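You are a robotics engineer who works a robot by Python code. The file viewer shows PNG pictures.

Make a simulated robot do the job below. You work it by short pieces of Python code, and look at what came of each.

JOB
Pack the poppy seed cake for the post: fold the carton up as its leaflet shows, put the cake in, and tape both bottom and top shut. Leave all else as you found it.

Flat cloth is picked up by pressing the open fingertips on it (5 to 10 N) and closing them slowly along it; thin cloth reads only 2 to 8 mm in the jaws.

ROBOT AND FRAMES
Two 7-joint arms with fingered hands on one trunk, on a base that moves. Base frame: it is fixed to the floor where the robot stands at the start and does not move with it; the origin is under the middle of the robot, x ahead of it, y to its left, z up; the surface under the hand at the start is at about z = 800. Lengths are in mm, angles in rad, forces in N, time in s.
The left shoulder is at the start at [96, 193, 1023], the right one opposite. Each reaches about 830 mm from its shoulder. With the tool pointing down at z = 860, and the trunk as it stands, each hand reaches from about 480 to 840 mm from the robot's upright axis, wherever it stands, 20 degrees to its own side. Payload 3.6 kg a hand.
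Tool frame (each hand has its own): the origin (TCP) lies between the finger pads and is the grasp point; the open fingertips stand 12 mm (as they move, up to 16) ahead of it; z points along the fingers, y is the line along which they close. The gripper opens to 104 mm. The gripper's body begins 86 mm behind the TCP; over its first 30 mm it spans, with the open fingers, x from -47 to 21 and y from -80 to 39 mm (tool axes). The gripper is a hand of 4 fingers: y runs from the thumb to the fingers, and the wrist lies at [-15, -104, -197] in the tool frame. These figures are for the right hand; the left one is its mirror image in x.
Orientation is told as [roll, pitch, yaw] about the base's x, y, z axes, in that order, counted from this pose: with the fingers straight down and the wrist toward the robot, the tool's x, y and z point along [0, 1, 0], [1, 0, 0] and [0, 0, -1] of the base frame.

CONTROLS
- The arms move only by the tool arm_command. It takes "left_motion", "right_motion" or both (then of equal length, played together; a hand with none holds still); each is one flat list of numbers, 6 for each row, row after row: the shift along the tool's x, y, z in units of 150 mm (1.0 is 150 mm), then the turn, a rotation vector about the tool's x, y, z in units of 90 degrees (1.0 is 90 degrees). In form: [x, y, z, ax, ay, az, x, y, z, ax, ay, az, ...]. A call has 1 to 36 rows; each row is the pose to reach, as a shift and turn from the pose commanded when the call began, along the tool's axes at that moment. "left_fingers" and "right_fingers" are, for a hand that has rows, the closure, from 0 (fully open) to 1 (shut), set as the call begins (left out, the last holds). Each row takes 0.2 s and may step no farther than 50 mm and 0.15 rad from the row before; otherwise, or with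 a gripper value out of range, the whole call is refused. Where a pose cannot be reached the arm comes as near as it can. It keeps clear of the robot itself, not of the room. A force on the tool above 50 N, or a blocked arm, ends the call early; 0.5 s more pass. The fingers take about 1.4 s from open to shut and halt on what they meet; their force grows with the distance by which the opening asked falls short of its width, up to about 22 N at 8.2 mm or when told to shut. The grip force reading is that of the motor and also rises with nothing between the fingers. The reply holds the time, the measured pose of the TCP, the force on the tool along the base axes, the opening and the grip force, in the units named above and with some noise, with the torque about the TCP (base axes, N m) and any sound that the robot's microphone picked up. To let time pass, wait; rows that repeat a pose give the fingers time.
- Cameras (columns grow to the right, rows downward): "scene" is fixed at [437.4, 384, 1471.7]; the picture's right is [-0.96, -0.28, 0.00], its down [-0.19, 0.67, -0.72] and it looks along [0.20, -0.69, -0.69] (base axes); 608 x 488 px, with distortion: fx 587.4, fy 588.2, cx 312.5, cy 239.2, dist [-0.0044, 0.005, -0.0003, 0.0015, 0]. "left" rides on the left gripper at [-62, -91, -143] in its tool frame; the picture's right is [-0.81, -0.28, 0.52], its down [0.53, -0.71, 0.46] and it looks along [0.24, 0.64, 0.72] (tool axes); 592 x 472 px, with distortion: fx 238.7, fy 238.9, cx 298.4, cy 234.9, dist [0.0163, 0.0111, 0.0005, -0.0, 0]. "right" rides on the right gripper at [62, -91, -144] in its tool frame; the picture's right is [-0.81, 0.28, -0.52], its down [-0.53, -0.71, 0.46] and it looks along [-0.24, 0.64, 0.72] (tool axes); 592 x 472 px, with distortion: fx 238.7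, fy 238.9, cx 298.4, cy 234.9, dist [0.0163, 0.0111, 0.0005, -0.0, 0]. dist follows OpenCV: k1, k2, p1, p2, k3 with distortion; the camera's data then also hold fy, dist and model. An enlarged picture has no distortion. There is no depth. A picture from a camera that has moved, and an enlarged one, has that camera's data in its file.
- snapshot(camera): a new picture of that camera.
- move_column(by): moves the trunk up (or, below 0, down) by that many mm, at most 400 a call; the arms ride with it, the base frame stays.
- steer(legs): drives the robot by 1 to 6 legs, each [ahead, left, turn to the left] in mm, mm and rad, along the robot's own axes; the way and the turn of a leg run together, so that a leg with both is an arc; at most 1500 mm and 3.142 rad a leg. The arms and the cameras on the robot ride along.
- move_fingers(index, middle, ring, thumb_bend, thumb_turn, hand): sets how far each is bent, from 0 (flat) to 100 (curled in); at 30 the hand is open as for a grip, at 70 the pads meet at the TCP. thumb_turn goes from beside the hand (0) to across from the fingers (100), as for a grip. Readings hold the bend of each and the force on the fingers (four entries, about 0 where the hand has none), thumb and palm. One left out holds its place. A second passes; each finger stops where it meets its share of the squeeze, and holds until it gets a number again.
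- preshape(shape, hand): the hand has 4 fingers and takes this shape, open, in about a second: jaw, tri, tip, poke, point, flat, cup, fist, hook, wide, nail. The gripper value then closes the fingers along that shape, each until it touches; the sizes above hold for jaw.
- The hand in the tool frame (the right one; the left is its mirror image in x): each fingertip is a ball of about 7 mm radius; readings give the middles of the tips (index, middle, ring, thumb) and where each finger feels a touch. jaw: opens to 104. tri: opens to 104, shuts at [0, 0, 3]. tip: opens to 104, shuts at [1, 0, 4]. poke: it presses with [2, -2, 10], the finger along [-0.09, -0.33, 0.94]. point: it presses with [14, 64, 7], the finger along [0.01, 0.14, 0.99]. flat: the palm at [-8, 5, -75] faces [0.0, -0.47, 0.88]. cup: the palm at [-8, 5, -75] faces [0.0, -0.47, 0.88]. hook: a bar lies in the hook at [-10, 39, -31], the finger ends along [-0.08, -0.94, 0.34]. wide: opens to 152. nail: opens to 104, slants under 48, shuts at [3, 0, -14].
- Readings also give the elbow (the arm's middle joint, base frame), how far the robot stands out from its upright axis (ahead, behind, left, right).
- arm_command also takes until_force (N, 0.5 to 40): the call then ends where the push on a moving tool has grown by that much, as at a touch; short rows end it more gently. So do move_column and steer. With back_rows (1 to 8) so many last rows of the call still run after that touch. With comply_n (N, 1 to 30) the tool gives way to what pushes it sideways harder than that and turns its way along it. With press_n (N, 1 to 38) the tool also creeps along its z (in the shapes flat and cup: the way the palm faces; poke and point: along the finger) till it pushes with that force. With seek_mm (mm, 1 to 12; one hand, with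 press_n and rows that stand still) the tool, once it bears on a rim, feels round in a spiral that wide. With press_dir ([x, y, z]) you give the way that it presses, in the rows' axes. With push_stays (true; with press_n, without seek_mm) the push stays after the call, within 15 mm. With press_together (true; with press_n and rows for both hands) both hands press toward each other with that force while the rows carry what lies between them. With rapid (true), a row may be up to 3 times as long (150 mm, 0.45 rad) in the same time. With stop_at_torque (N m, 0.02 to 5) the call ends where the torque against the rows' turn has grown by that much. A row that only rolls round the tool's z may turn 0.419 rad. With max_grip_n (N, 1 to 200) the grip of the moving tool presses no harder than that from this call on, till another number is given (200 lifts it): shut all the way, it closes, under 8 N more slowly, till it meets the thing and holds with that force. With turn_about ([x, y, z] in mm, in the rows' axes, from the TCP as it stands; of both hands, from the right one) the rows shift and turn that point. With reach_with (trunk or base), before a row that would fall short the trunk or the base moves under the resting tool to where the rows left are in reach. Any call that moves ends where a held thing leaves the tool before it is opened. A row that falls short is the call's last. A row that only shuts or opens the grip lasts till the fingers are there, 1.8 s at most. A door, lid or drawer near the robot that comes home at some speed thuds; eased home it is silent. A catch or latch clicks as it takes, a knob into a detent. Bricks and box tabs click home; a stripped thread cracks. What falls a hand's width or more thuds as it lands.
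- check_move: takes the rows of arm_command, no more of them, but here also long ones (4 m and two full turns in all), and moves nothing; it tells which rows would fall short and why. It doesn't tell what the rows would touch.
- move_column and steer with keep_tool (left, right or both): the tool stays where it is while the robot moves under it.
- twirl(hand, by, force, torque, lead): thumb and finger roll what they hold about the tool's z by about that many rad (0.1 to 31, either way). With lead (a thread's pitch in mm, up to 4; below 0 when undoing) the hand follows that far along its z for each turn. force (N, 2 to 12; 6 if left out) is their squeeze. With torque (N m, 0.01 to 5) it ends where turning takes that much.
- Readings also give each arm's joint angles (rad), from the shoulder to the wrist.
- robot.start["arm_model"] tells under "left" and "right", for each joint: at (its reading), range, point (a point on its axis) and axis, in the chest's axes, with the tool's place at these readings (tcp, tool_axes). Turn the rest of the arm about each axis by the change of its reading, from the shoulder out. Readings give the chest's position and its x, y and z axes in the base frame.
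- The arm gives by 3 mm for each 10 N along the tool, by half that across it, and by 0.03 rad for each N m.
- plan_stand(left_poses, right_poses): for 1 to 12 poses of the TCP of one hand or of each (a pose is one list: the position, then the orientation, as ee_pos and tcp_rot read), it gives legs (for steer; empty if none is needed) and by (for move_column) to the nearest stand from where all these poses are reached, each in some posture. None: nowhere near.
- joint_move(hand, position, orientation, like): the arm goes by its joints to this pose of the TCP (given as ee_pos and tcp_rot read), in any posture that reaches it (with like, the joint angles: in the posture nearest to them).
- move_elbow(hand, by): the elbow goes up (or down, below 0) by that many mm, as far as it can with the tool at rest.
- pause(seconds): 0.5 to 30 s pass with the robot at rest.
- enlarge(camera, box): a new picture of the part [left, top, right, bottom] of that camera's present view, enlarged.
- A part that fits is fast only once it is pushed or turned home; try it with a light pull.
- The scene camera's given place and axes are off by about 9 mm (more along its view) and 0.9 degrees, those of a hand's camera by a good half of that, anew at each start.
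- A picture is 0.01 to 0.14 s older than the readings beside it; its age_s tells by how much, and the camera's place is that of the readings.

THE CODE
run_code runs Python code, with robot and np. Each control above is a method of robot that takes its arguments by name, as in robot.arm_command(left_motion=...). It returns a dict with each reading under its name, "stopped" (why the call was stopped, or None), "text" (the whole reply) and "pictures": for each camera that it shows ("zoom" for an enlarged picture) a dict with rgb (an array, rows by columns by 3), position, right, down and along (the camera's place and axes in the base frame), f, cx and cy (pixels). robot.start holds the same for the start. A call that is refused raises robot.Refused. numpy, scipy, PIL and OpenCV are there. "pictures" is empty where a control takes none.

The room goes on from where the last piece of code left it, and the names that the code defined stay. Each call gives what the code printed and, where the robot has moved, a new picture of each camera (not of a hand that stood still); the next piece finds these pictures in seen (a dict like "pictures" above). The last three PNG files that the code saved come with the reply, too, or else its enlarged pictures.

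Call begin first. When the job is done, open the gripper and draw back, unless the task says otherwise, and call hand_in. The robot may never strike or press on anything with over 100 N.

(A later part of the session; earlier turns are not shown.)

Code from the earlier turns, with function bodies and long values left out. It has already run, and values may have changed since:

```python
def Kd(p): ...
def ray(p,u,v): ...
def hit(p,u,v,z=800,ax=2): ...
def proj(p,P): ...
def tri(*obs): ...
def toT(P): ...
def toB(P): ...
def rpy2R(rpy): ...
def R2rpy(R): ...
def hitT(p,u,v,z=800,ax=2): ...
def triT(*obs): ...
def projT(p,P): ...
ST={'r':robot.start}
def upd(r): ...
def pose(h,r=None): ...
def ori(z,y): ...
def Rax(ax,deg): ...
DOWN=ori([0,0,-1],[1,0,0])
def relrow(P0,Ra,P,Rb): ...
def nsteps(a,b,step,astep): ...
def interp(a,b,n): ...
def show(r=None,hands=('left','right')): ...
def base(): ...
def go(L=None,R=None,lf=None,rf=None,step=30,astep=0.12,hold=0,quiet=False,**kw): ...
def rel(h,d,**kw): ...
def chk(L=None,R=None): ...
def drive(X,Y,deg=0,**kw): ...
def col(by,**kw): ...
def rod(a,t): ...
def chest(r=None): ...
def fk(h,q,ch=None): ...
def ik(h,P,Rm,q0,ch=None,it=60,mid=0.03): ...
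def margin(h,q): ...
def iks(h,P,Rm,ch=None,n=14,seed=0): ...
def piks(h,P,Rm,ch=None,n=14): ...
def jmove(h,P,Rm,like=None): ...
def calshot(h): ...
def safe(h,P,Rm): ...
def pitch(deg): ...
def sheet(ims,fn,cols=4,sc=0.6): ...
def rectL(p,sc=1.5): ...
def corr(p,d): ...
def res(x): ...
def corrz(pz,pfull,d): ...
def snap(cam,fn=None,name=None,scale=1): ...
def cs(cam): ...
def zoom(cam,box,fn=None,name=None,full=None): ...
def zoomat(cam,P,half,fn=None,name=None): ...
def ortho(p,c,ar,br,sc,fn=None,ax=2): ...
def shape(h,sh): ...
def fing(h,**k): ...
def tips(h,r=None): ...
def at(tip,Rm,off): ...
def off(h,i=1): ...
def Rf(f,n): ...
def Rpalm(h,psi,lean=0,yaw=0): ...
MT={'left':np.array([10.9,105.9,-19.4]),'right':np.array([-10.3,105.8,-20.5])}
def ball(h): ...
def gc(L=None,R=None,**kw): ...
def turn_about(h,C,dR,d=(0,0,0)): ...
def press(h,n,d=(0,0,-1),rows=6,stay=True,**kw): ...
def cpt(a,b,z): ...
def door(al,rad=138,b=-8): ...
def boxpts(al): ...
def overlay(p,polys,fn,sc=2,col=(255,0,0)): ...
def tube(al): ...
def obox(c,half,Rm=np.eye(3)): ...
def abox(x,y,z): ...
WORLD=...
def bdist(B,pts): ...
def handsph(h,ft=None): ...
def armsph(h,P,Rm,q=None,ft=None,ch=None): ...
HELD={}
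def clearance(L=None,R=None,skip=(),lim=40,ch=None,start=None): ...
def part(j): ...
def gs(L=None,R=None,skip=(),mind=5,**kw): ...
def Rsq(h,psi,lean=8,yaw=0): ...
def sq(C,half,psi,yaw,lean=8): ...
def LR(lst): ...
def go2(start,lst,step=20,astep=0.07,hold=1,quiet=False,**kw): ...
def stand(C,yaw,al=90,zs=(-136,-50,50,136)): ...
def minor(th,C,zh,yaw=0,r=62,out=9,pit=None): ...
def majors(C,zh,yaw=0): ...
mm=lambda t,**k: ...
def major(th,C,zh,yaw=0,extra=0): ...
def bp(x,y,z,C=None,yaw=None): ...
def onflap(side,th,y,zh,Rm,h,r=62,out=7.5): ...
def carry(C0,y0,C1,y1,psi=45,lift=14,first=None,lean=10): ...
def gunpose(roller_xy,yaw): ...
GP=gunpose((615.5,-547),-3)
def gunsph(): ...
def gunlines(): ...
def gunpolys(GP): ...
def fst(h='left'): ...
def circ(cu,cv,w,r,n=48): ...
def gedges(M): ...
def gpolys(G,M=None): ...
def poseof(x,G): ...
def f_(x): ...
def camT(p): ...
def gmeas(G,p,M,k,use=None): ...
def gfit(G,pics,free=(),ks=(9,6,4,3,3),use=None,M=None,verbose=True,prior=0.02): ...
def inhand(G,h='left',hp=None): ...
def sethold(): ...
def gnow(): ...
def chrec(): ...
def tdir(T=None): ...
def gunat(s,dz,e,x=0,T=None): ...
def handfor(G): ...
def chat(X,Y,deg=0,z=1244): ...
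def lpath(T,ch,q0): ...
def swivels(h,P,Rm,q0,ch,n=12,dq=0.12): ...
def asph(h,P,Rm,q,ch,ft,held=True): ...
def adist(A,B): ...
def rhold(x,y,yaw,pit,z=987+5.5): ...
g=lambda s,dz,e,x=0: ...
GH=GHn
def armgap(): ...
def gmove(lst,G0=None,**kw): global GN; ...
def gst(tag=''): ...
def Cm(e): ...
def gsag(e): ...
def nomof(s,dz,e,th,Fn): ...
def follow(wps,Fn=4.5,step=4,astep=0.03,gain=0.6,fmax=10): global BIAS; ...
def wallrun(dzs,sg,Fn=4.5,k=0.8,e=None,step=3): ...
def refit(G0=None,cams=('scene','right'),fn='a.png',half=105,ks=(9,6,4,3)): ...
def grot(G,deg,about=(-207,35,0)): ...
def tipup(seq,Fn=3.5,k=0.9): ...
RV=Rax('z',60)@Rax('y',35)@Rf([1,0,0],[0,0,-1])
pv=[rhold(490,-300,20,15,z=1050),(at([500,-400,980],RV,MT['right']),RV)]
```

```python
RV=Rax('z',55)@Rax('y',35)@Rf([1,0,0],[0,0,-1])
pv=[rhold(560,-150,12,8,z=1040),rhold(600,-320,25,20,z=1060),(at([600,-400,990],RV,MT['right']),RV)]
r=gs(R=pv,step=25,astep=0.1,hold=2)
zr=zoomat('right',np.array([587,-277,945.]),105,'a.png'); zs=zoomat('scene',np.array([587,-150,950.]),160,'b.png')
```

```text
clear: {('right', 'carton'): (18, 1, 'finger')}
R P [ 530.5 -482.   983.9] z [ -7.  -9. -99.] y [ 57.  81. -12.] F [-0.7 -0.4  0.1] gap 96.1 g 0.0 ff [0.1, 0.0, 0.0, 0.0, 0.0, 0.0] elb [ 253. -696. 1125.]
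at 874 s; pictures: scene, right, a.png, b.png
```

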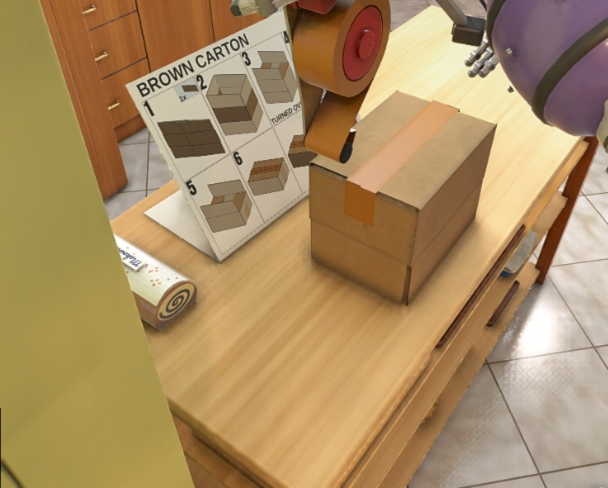

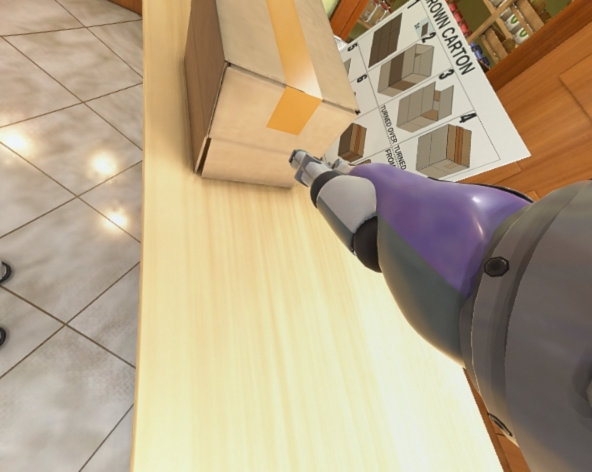

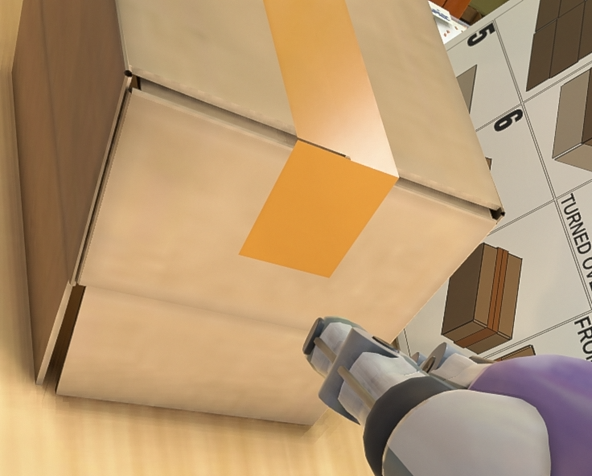

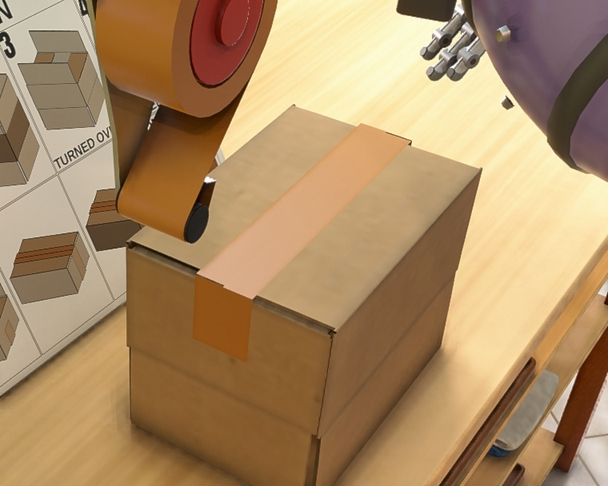

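```python
print('legs',hitT(zr,240,253,-275.6,ax=1),hitT(zr,331,277,-275.6,ax=1),hitT(zs,247,361,-24.5,ax=1),hitT(zs,192,340,-24.5,ax=1))
RO=Rax('z',50)@DOWN
r=gs(R=(np.array([500,-530,1140.]),RO),step=30,astep=0.1)
shape('right','jaw')
r=gs(L=handfor((np.array([545,-110,1085.]),Rax('z',5)@gunat(0,0,70)[1])),step=30,astep=0.1)
r=drive(-67,-591,0); show(r); print(gnow()[0])
```

```text
legs [ 567.3 -275.6  926.6] [ 616.7 -275.6  926.1] [562.7 -24.5 928.6] [611.1 -24.5 924.5]
clear: all > 40
R P [ 498.7 -529.9 1140.7] z [  -0.   -1. -100.] y [64. 77. -1.] F [ 0.4 -0.3  0.1] gap 96.1 g 0.0 ff [0.0, 0.0, 0.0, 0.1, 0.0, 0.0] elb [ 228. -734. 1187.]
clear: all > 40
L P [ 572.7  -11.5 1268.9] z [ 45.  82. -36.] y [ 89. -45.  11.] F [ 0.6  0.1 -4.8] gap 46.9 g 42.1 ff [17.9, 11.5, 15.3, 0.1, 6.3, 32.9] elb [ 249.  115. 1252.]
base T [ -66.2 -585.9] heading rel 0.3 chest [ -33.4 -585.  1244.4] trunk [-464.0, 72.0] out [623.0, 260.0, 455.0, 535.0]
L P [ 543.9 -354.3 1268.9] z [ 52.  77. -35.] y [ 85. -52.  11.] F [-0.1  1.1 -4.5] gap 46.9 g 41.9 ff [17.8, 11.6, 15.5, 0.1, 6.3, 33.1] elb [ 229. -198. 1248.]
R P [ 426.8 -862.3 1140.2] z [  -1.   -1. -100.] y [70. 71. -1.] F [-0.2 -0.2 -0.1] gap 96.1 g 0.0 ff [0.0, 0.0, 0.1, 0.0, 0.0, 0.1] elb [  140. -1043.  1186.]
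[ 505.8 -448.5 1085.6]
at 883 s; pictures: scene, right, left
```

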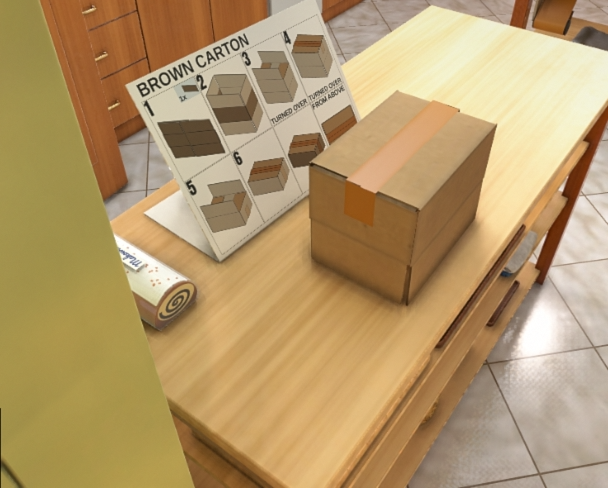

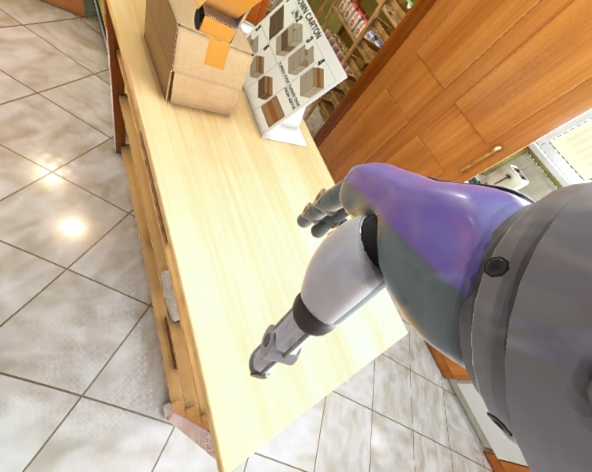

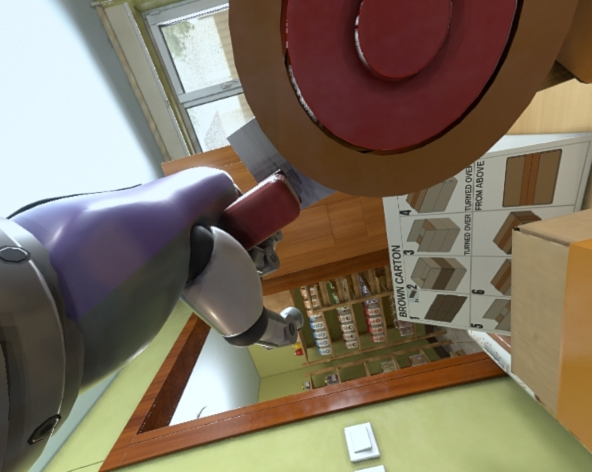

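```python
b=handfor((GP[0]+[0,0,195],GP[1])); a=pose('left'); mid=interp(a,b,2)[0]; mid=(mid[0]+[0,0,20],mid[1])
r=gs(L=[mid,b],step=20,astep=0.1,hold=1); print(r['left_joint angles'])
r=col(-130); show(r); fst()
Gf=refit()
print(np.round(Gf[1],3).tolist())
```

```text
clear: all > 40
L P [ 409.1 -563.   986.1] z [  2. -85. -52.] y [ 10.  52. -85.] F [-0.8  0.2 -4. ] gap 43.9 g 21.5 ff [21.5, 4.6, 6.2, 0.0, 0.5, 12.1] elb [ 226. -200. 1182.]
[1.696, 0.747, -1.456, 1.873, 1.484, -1.201, 2.616]
base T [ -66.2 -586. ] heading rel 0.3 chest [  -1.2 -584.8 1112.3] trunk [-334.0, 202.0] out [569.0, 277.0, 438.0, 533.0]
L P [ 408.6 -561.   856.6] z [  2. -85. -52.] y [ 10.  52. -85.] F [ 0.6 -0.3 -4.5] gap 45.2 g 41.4 ff [31.9, 6.4, 13.3, 0.0, 7.1, 25.1] elb [ 226. -224.  948.]
R P [ 427.6 -862.8 1010.7] z [  -0.   -1. -100.] y [70. 71. -1.] F [0.8 0.9 0.3] gap 96.1 g 0.1 ff [0.0, 0.1, 0.1, 0.1, 0.0, 0.1] elb [  167. -1040.  1023.]
left bend [99.0, 100.0, 99.0, 49.0, 100.0] ff [31.9, 6.4, 13.3, 0.0, 7.1, 25.1] F [0.5, -0.5, -4.5] M [-0.14, 0.45, -0.02] t 893.9
   tips [[-4.8, -7.1, -56.9], [9.5, -7.5, -56.7], [24.4, -12.2, -61.4], [9.8, -22.0, -0.9]] [('left_touch', [[-10.4, 21.4, -68.9], [8.9, -6.2, -60.7], [24.2, -9.9, -64.5], [-3.3, -20.2, -70.3]])]
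n [157, 51, 10] med 0.46 {}
G [ 612.9 -539.4  883.8] dev from GH: rot(uvw) [0.4 4.1 0.3] pos [-1.7  5.9 -9.3]
[[0.996, 0.047, 0.075], [-0.047, 0.999, -0.003], [-0.075, -0.0, 0.997]]
at 895 s; pictures: scene, right, left, a.png
```

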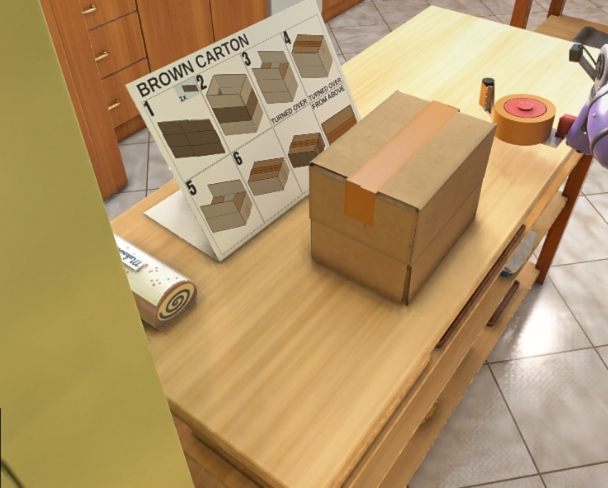

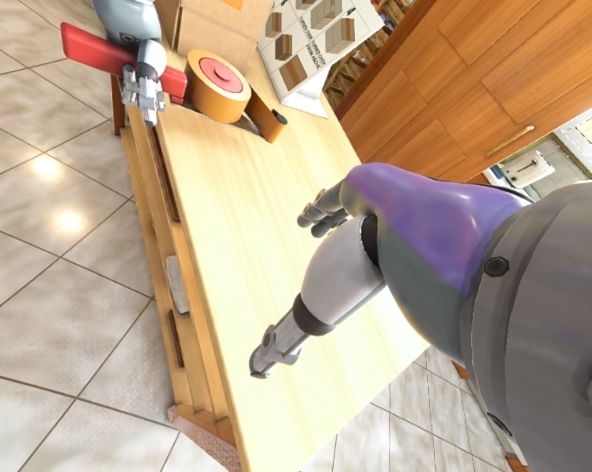

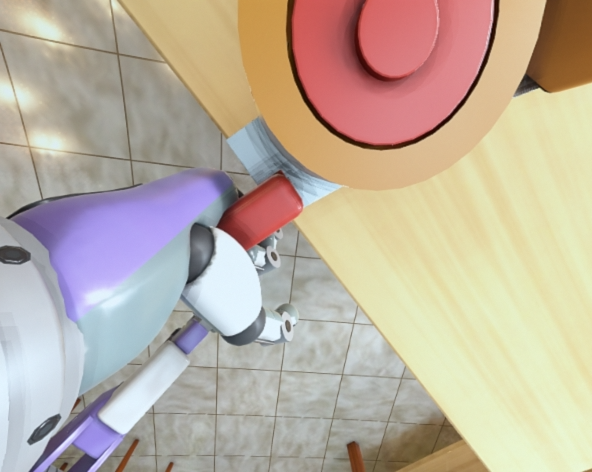

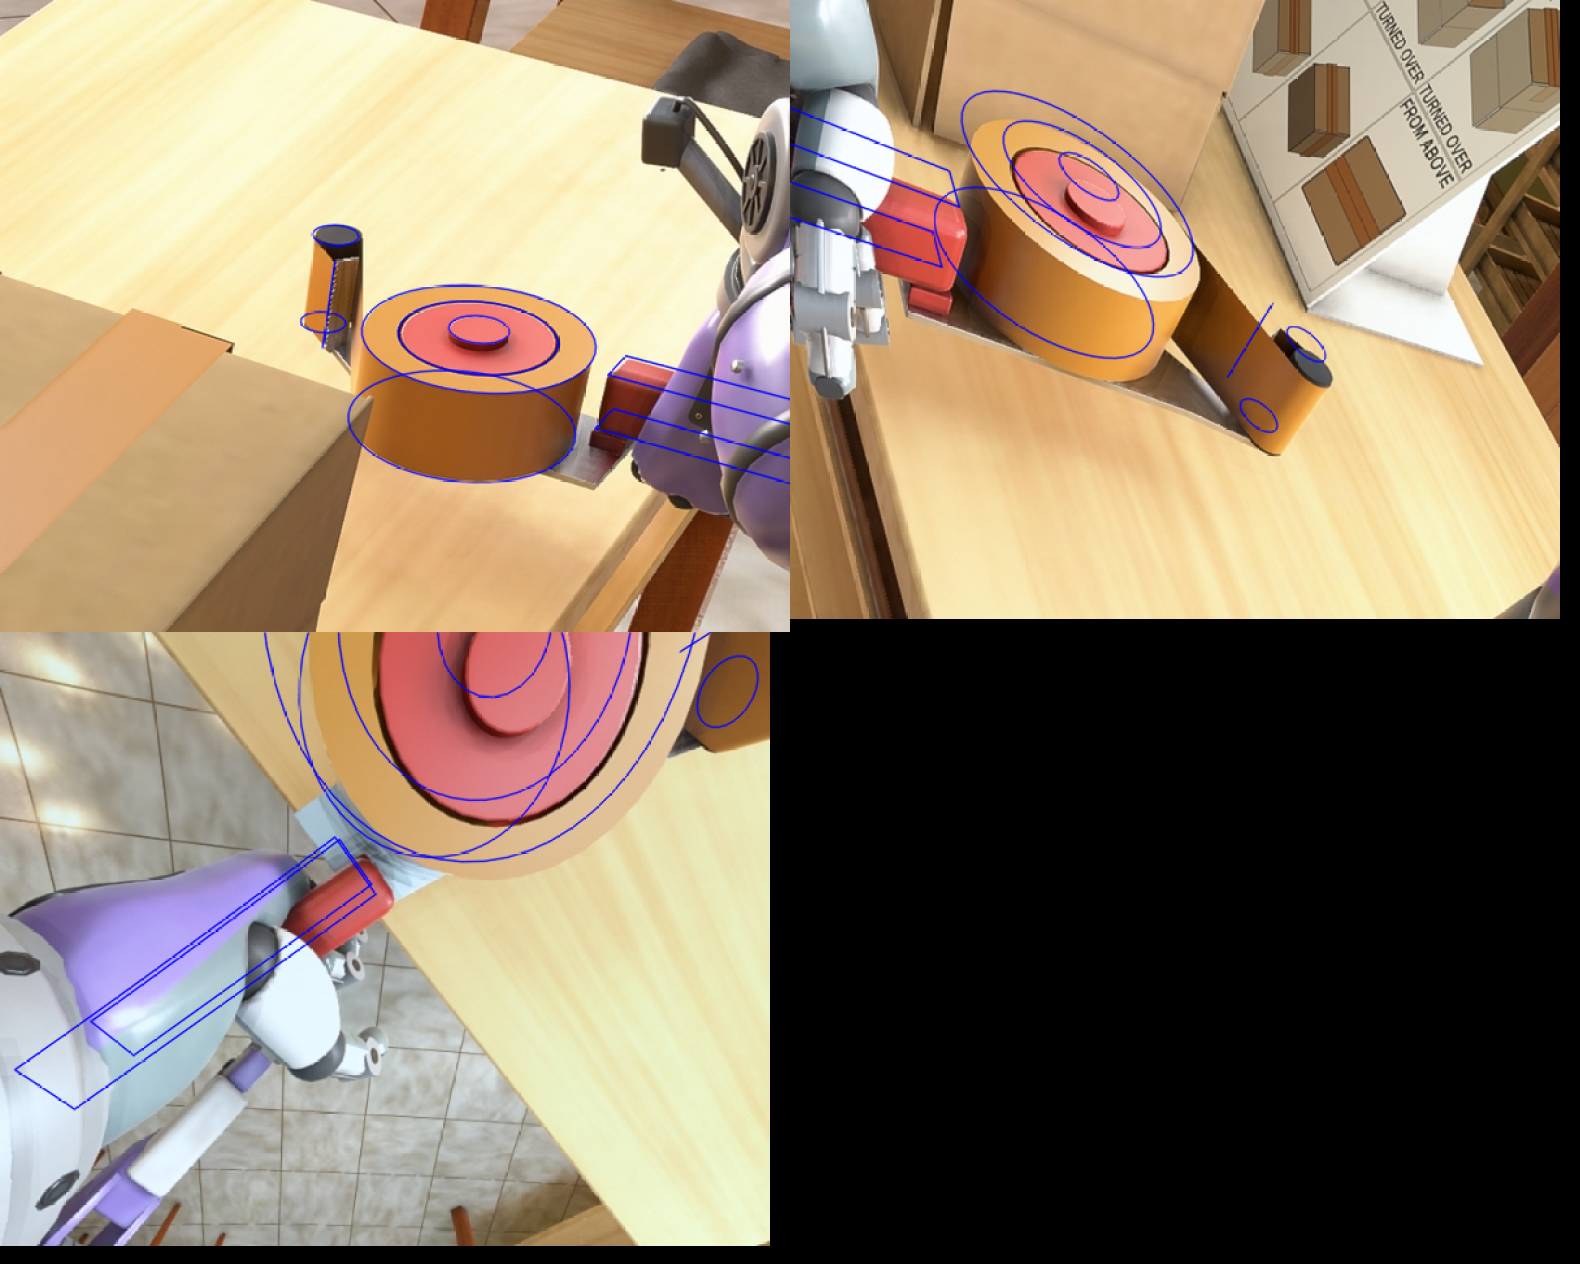

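```python
G0=(Gf[0]+[0,-7,-10],Gf[1])
Gf=refit(G0,ks=(16,12,9,6,4,3))
print(np.round(Gf[1],3).tolist())
```

```text
n [159, 157, 67] med 0.47 {}
G [ 614.8 -550.6  879.3] dev from GH: rot(uvw) [-0.2  4.  -0.4] pos [  0.8  -5.1 -13.9]
[[0.996, 0.058, 0.074], [-0.058, 0.998, 0.007], [-0.073, -0.011, 0.997]]
at 897 s; pictures: a.png
```

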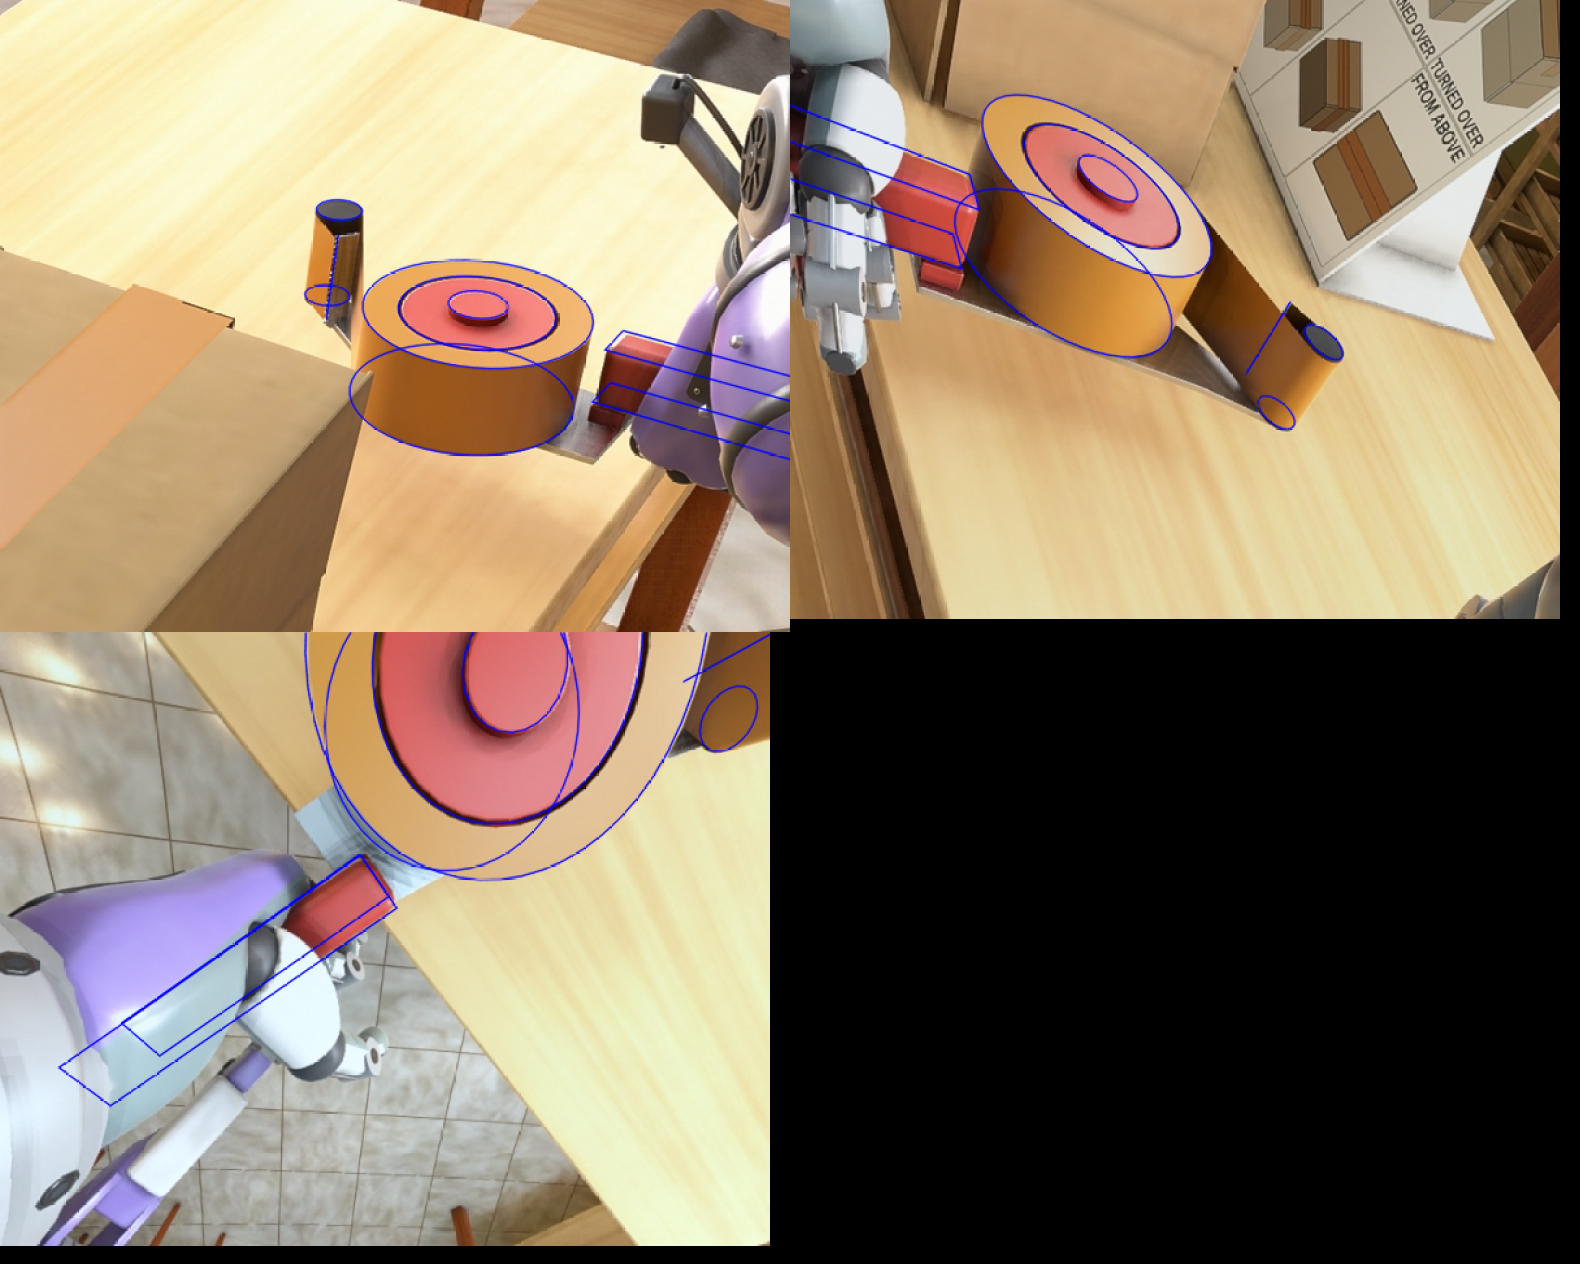

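```python
GH_tape=GH; GH=inhand(Gf); sethold()
Rt=GP[1]@Rax('y',1.2)
tgt=lambda dz: handfor((np.array([609,-547,828.5+dz]),Rt))
r=go(L=tgt(14),step=10,astep=0.04,hold=2); fst(); print(tips('left'))
r=go(L=tgt(-8),step=1.5,hold=3,until_force=4); fst(); print(gnow()[0])
z=zoomat('right',np.array([480,-520,830.]),150,'a.png')
```

```text
L P [ 403.5 -559.1  807.8] z [  6. -84. -53.] y [ 14.  54. -83.] F [ 0.4 -1.7 -3.6] gap 45.2 g 41.6 ff [31.7, 6.3, 13.3, 0.0, 7.3, 25.0] elb [ 205. -217.  928.]
left bend [99.0, 100.0, 99.0, 49.0, 100.0] ff [31.7, 6.3, 13.3, 0.0, 7.3, 25.0] F [-0.2, -1.7, -3.6] M [-0.14, 0.41, 0.0] t 900.5
   tips [[-4.8, -7.1, -56.9], [9.5, -7.5, -56.7], [24.4, -12.2, -61.4], [9.8, -22.0, -0.9]] [('left_touch', [[-10.5, 20.4, -69.0], [9.1, -6.9, -61.7], [23.9, -9.5, -65.6], [-3.6, -19.3, -69.6]])]
[[ 403.8 -515.   844.8]
 [ 389.6 -515.   842.9]
 [ 374.  -513.2  847. ]
 [ 390.6 -569.9  825.1]]
L P [ 406.1 -558.9  791.6] z [  6. -85. -53.] y [ 15.  53. -83.] F [-0.3  0.4 -3.4] gap 45.3 g 39.9 ff [28.0, 6.3, 13.4, 0.1, 8.1, 25.2] elb [ 200. -211.  921.]
STOPPED: stopped in row 15 (left hand): the force on the tool changed by as much as was asked; the commanded pose now lies on the row's line, as far along as the tool got
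  off target left 5.1 mm 0.9 deg
left bend [99.0, 100.0, 99.0, 49.0, 100.0] ff [28.0, 6.3, 13.4, 0.1, 8.1, 25.2] F [-0.1, 0.5, -3.4] M [-0.2, 0.21, 0.01] t 904.2
   tips [[-4.8, -7.1, -56.9], [9.5, -7.5, -56.7], [24.4, -12.2, -61.4], [9.8, -22.9, -0.5]] [('left_touch', [[-10.2, 20.7, -69.8], [8.6, -6.2, -61.3], [23.8, -9.9, -65.5], [-2.8, -21.3, -70.6]])]
[ 610.3 -548.7  828.3]
at 904 s; pictures: scene, left, a.png
```

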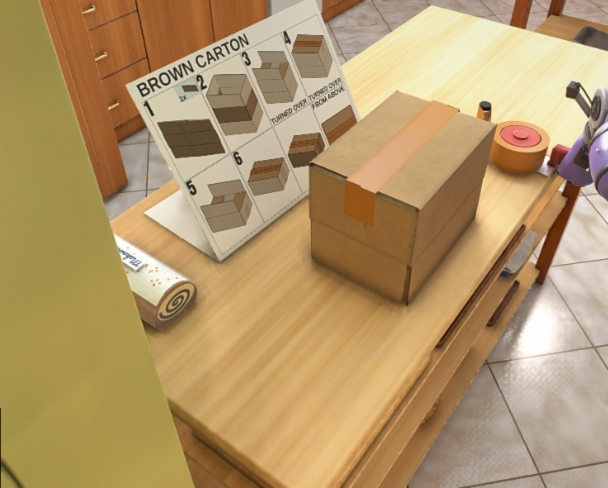

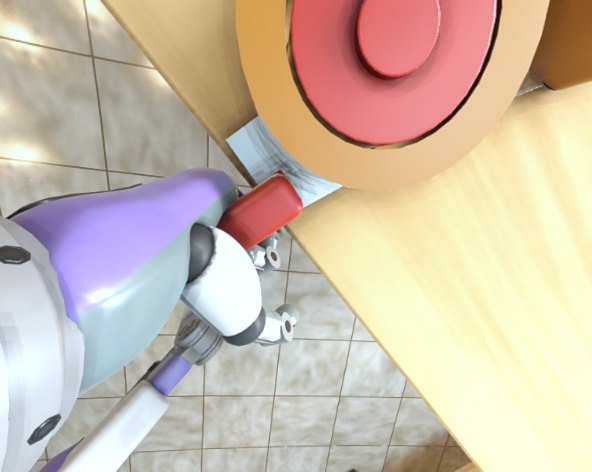

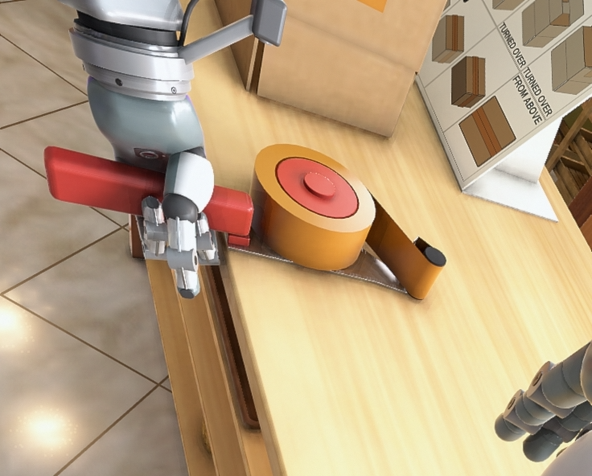

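```python
for i in range(3):
    r=rel('left',[0,0,-2.5],step=1.5,hold=3,quiet=True); F=toT(r['left_mean force']); print(F,toT(r['left_moment']),pose('left')[0])
    if F[2]>-0.7: break
PREL=pose('left')
r=upd(robot.move_fingers(thumb_bend=8,thumb_turn=100,hand='left')); fst()
r=upd(robot.move_fingers(index=80,middle=80,ring=80,hand='left')); fst()
r=upd(robot.move_fingers(index=30,middle=30,ring=30,hand='left')); fst()
r=upd(robot.pause(seconds=1.0)); fst()
z=zoomat('right',np.array([480,-520,830.]),150,'a.png')
```

```text
[ 0.5 -0.9  4.3] [ 0.1  0.1 -0. ] [ 405.5 -557.5  790.1]
left bend [99.0, 100.0, 99.0, 20.0, 91.0] ff [18.7, 6.9, 11.0, 0.0, 0.0, 25.3] F [1.0, -1.5, 1.9] M [0.11, 0.1, -0.02] t 909.0
   tips [[-5.1, -7.4, -56.8], [10.9, -7.8, -57.2], [25.6, -12.2, -61.7], [-11.0, -70.5, -2.5]] [('left_touch', [[-3.7, -4.5, -59.9], [10.1, -4.0, -61.0], [25.1, -9.0, -64.3], None])]
left bend [93.0, 89.0, 88.0, 33.0, 100.0] ff [2.0, 0.0, 0.0, 0.0, 7.3, 2.8] F [0.0, -0.1, 3.4] M [0.21, 0.02, -0.04] t 910.4
   tips [[-4.1, -11.4, -44.7], [9.7, -7.9, -39.1], [24.6, -12.3, -42.2], [-0.3, -51.6, 2.8]] [('left_touch', [[-10.7, 20.6, -69.2], None, None, [-6.9, -21.1, -69.8]])]
left bend [78.0, 72.0, 73.0, 35.0, 99.0] ff [0.0, 0.2, 0.0, 0.0, 2.4, 1.3] F [-1.1, 1.5, 2.0] M [0.08, -0.07, 0.02] t 911.7
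   tips [[-6.3, 2.9, -17.8], [9.4, 12.9, -9.8], [26.3, 9.9, -12.9], [-1.8, -53.0, 2.6]] [('left_touch', [None, None, None, [-6.2, -22.0, -69.4]])]
left bend [65.0, 40.0, 46.0, 43.0, 90.0] ff [0.0, 0.0, 0.1, 0.0, 2.4, 1.2] F [-0.2, 0.9, 2.1] M [0.06, -0.07, 0.02] t 912.8
   tips [[-5.8, 21.0, -4.0], [11.3, 47.2, 0.8], [26.5, 41.0, -3.3], [-17.0, -38.6, 3.3]] [('left_touch', [None, None, None, [-10.2, -21.2, -69.3]])]
at 913 s; pictures: scene, left, a.png
```

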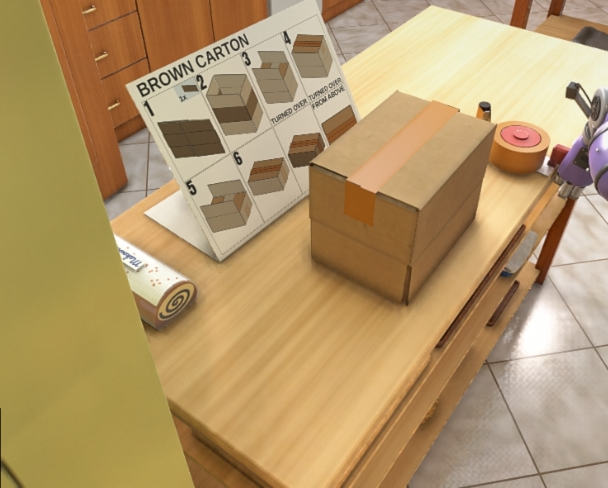

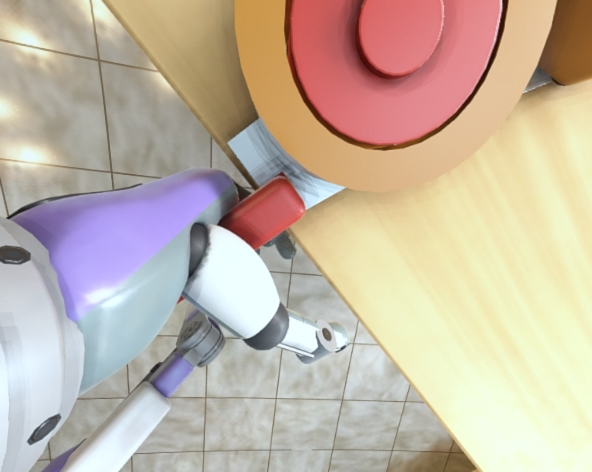

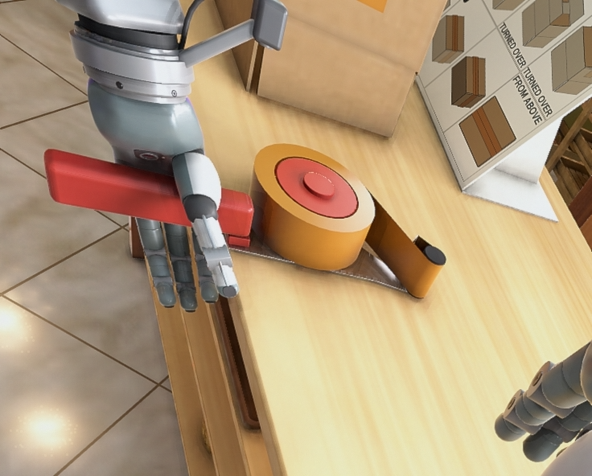

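```python
r=rel('left',[0,0,3],step=1.5,hold=1,quiet=True)
for i in range(3):
    r=upd(robot.move_fingers(index=30,middle=30,ring=30,thumb_bend=5,thumb_turn=100,hand='left')); fst()
    if max(r['left_bend'][:3])<36 and r['left_bend'][3]<15: break
z=zoomat('right',np.array([480,-520,830.]),150,'a.png')
```

```text
left bend [31.0, 30.0, 30.0, 10.0, 95.0] ff [0.0, 0.0, 0.1, 0.1, 0.1, 0.5] F [0.1, 1.1, 0.4] M [-0.04, -0.02, -0.01] t 917.3
   tips [[-6.4, 56.6, 3.8], [12.1, 58.7, 3.1], [26.8, 60.2, 0.2], [-2.1, -75.3, -4.5]] []
at 918 s; pictures: scene, left, a.png
```

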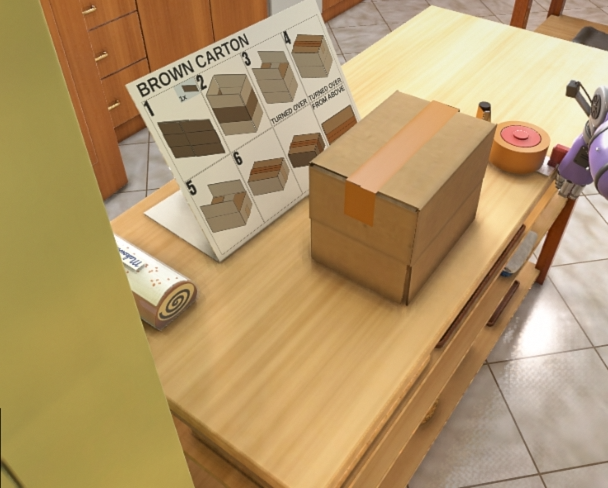

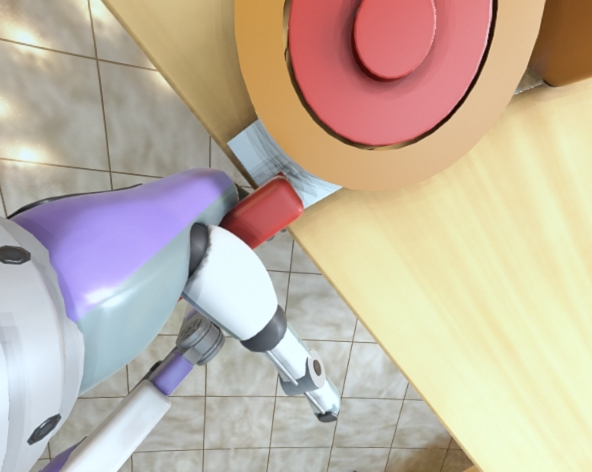

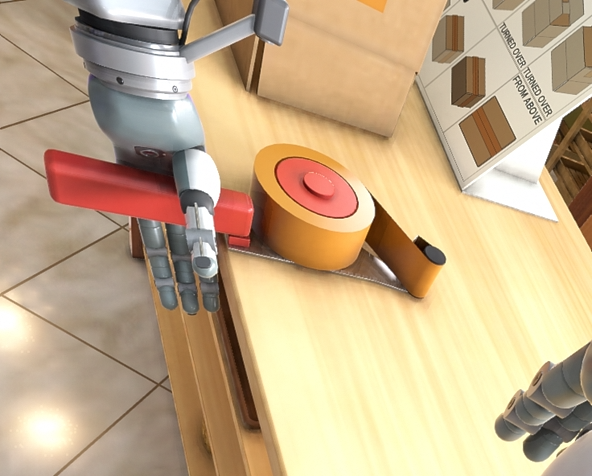

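```python
HELD.pop('left',None)
Gp=refit(gnow()); GP2=Gp; print(np.round(Gp[1],3).tolist())
PGRAB=pose('left'); print(PGRAB)
WORLD['gunroll']=obox(Gp[0]+Gp[1]@[-85,45,0],np.array([100,72,29.]),Gp[1]); WORLD['gunhandle']=obox(Gp[0]+Gp[1]@[-230,35,0],np.array([66,11,15.]),Gp[1])
P,Rm=PGRAB
r=go(L=(P-Rm[:,2]*20+[-4,0,0],Rm),step=5,quiet=True)
r=gs(L=[(P-Rm[:,2]*95+[-12,0,0],Rm),(P-Rm[:,2]*95+[-20,0,130],Rm)],skip=('gunhandle',),step=20)
```

```text
n [158, 161, 65] med 0.26 {}
G [ 610.  -544.3  830. ] dev from GH: rot(uvw) [-0.6 -0.6  0.8] pos [0.6 2.7 1.3]
[[0.999, 0.041, 0.0], [-0.041, 0.999, 0.0], [-0.0, -0.0, 1.0]]
(array([ 404.9, -557.3,  792.6]), array([[-1. ,  0.2,  0.1],
       [ 0. ,  0.5, -0.8],
       [-0.2, -0.8, -0.5]]))
clear: {('left', 'table'): (9, 1, 'finger'), ('left', 'gunroll'): (10, 1, 'finger')}
L P [ 381.4 -477.3  972. ] z [  5. -84. -53.] y [ 15.  54. -83.] F [-0.6 -0.3  0.6] gap 118.5 g 0.1 ff [0.1, 0.0, 0.0, 0.0, 0.0, 0.0] elb [ 203. -160. 1013.]
at 927 s; pictures: scene, left, a.png
```

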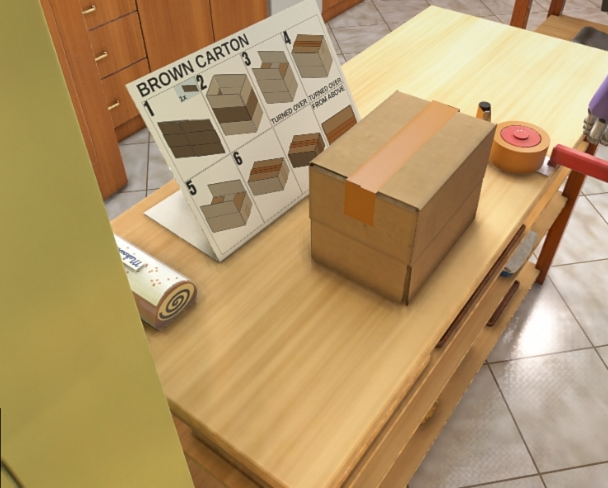

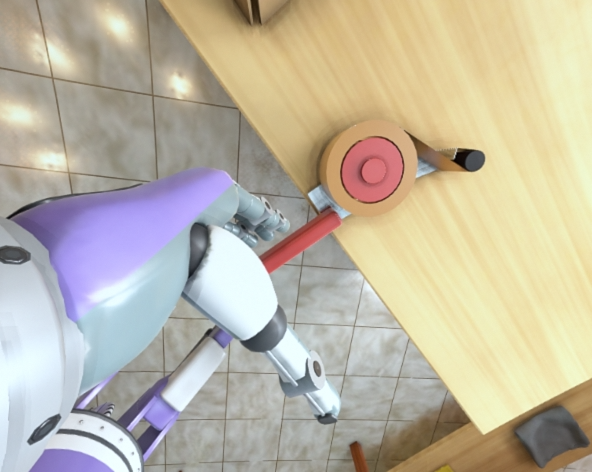

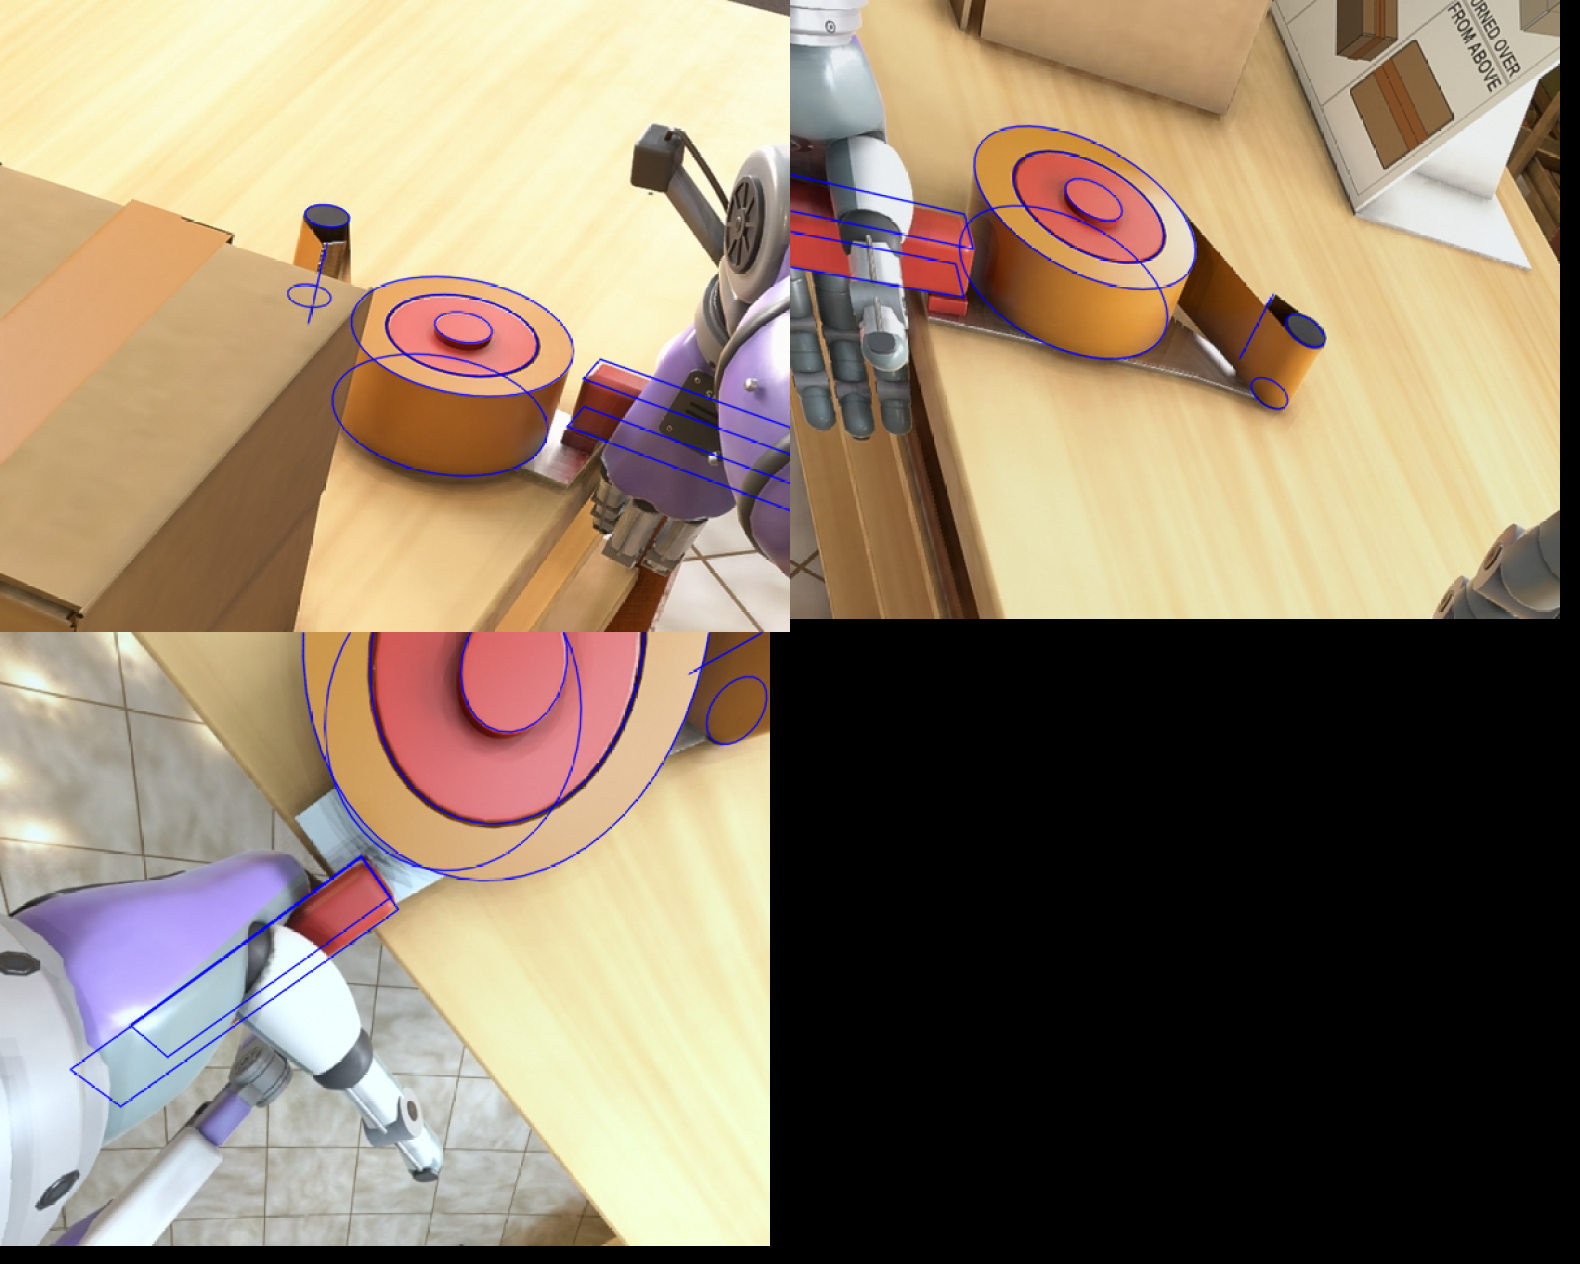

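```python
qL=np.array(ST['r']['left_joint angles']); qR=np.array(ST['r']['right_joint angles'])
def turnpath(C,psi0,zl,zend,dC=(0,0,0)):
    C=np.array(C,float); o=[sq(C+[0,0,100],165,psi0,0),sq(C,121,psi0,0)]
    for t in np.linspace(0,1,5): o.append(sq([C[0],C[1],zl],121,psi0+90*t,0))
    o.append(sq([C[0],C[1],zend],121,psi0+90,0)); return o
for z in (1113,1244):
  for bx in (-100,-60,-20,20):
    row=[]
    for C,psi0,zend in (((587,-150,937),0,887),((587,-150,937),-15,887),((600,-150,887),-15,868),((600,-150,887),-25,868)):
        ch=chat(bx,-150,0,z); worst=(0,9)
        for h,q in (('left',qL),('right',qR)):
            for o in turnpath(C,psi0,990,zend):
                q,e,pts=ik(h,*o[h],q,ch,it=40); worst=(max(worst[0],e),min(worst[1],margin(h,q)))
        row.append('%4.0f/%.2f'%worst)
    print(z,bx,row)
```

```text
1113 -100 ['  40/0.03', ' 274/0.00', ' 259/0.00', ' 245/0.00']
1113 -60 ['   0/0.12', ' 318/0.00', ' 304/0.00', ' 113/0.00']
1113 -20 ['   0/0.20', '  27/0.00', '  21/0.00', ' 335/0.00']
1113 20 ['   0/0.05', '   0/0.03', '   0/0.08', '  19/0.00']
1244 -100 [' 199/0.00', ' 195/0.00', ' 181/0.00', ' 210/0.00']
1244 -60 ['   0/0.27', ' 235/0.00', ' 222/0.00', ' 228/0.00']
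1244 -20 ['   0/0.33', ' 274/0.00', ' 262/0.00', ' 270/0.00']
1244 20 ['   0/0.31', '   0/0.17', '   0/0.18', ' 311/0.00']
at 927 s; pictures: none, as the robot has not moved
```

```python
for z in (1113,1244):
  for bx in (-40,-20,0,20):
    row=[]
    for C,psi0,zend in (((587,-150,937),0,887),((600,-150,887),0,875)):
        ch=chat(bx,-150,0,z); worst=(0,9)
        for h,q in (('left',qL),('right',qR)):
            for o in turnpath(C,psi0,990,zend):
                q,e,pts=ik(h,*o[h],q,ch,it=40); worst=(max(worst[0],e),min(worst[1],margin(h,q)))
        row.append('%4.0f/%.2f'%worst)
    print(z,bx,row)
r=col(100)
shape('left','flat'); shape('right','flat')
o=sq((540,-586,1050),175,10,0)
r=gs(**LR([o]),step=25,astep=0.1); print(r['left_joint angles'],r['right_joint angles']); chrec()
```

```text
1113 -40 ['   0/0.17', '   0/0.22']
1113 -20 ['   0/0.20', '   0/0.25']
1113 0 ['   0/0.12', '   0/0.17']
1113 20 ['   0/0.05', '   0/0.10']
1244 -40 ['   0/0.30', '   0/0.34']
1244 -20 ['   0/0.33', '   0/0.36']
1244 0 ['   0/0.36', '   0/0.39']
1244 20 ['   0/0.31', '   0/0.36']
base T [ -66.1 -586. ] heading rel 0.3 chest [ -21.8 -584.6 1210.9] trunk [-433.0, 103.0] out [569.0, 260.0, 492.0, 522.0]
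clear: all > 40
L P [ 536.2 -459.5 1133.2] z [  6. -94. -34.] y [ 16.  35. -92.] F [0.5 0.9 0.2] gap 0.0 g 0.0 ff [0.0, 0.0, 0.1, 0.1, 0.1, 0.0] elb [ 257. -230. 1147.]
R P [ 534.1 -710.6 1134.8] z [  6.  94. -34.] y [ 16. -34. -93.] F [-0.2 -0.2  0.3] gap 0.0 g 0.0 ff [0.0, 0.0, 0.1, 0.0, 0.0, 0.0] elb [ 263. -934. 1138.]
[1.721, 0.611, -0.695, 1.306, 1.534, -1.726, 2.126] [1.682, 0.571, -0.599, 1.307, 1.47, -1.784, 2.124]
[  43.8    1.  1211.6] 25.11269127923995
at 938 s; pictures: scene, right, left
```

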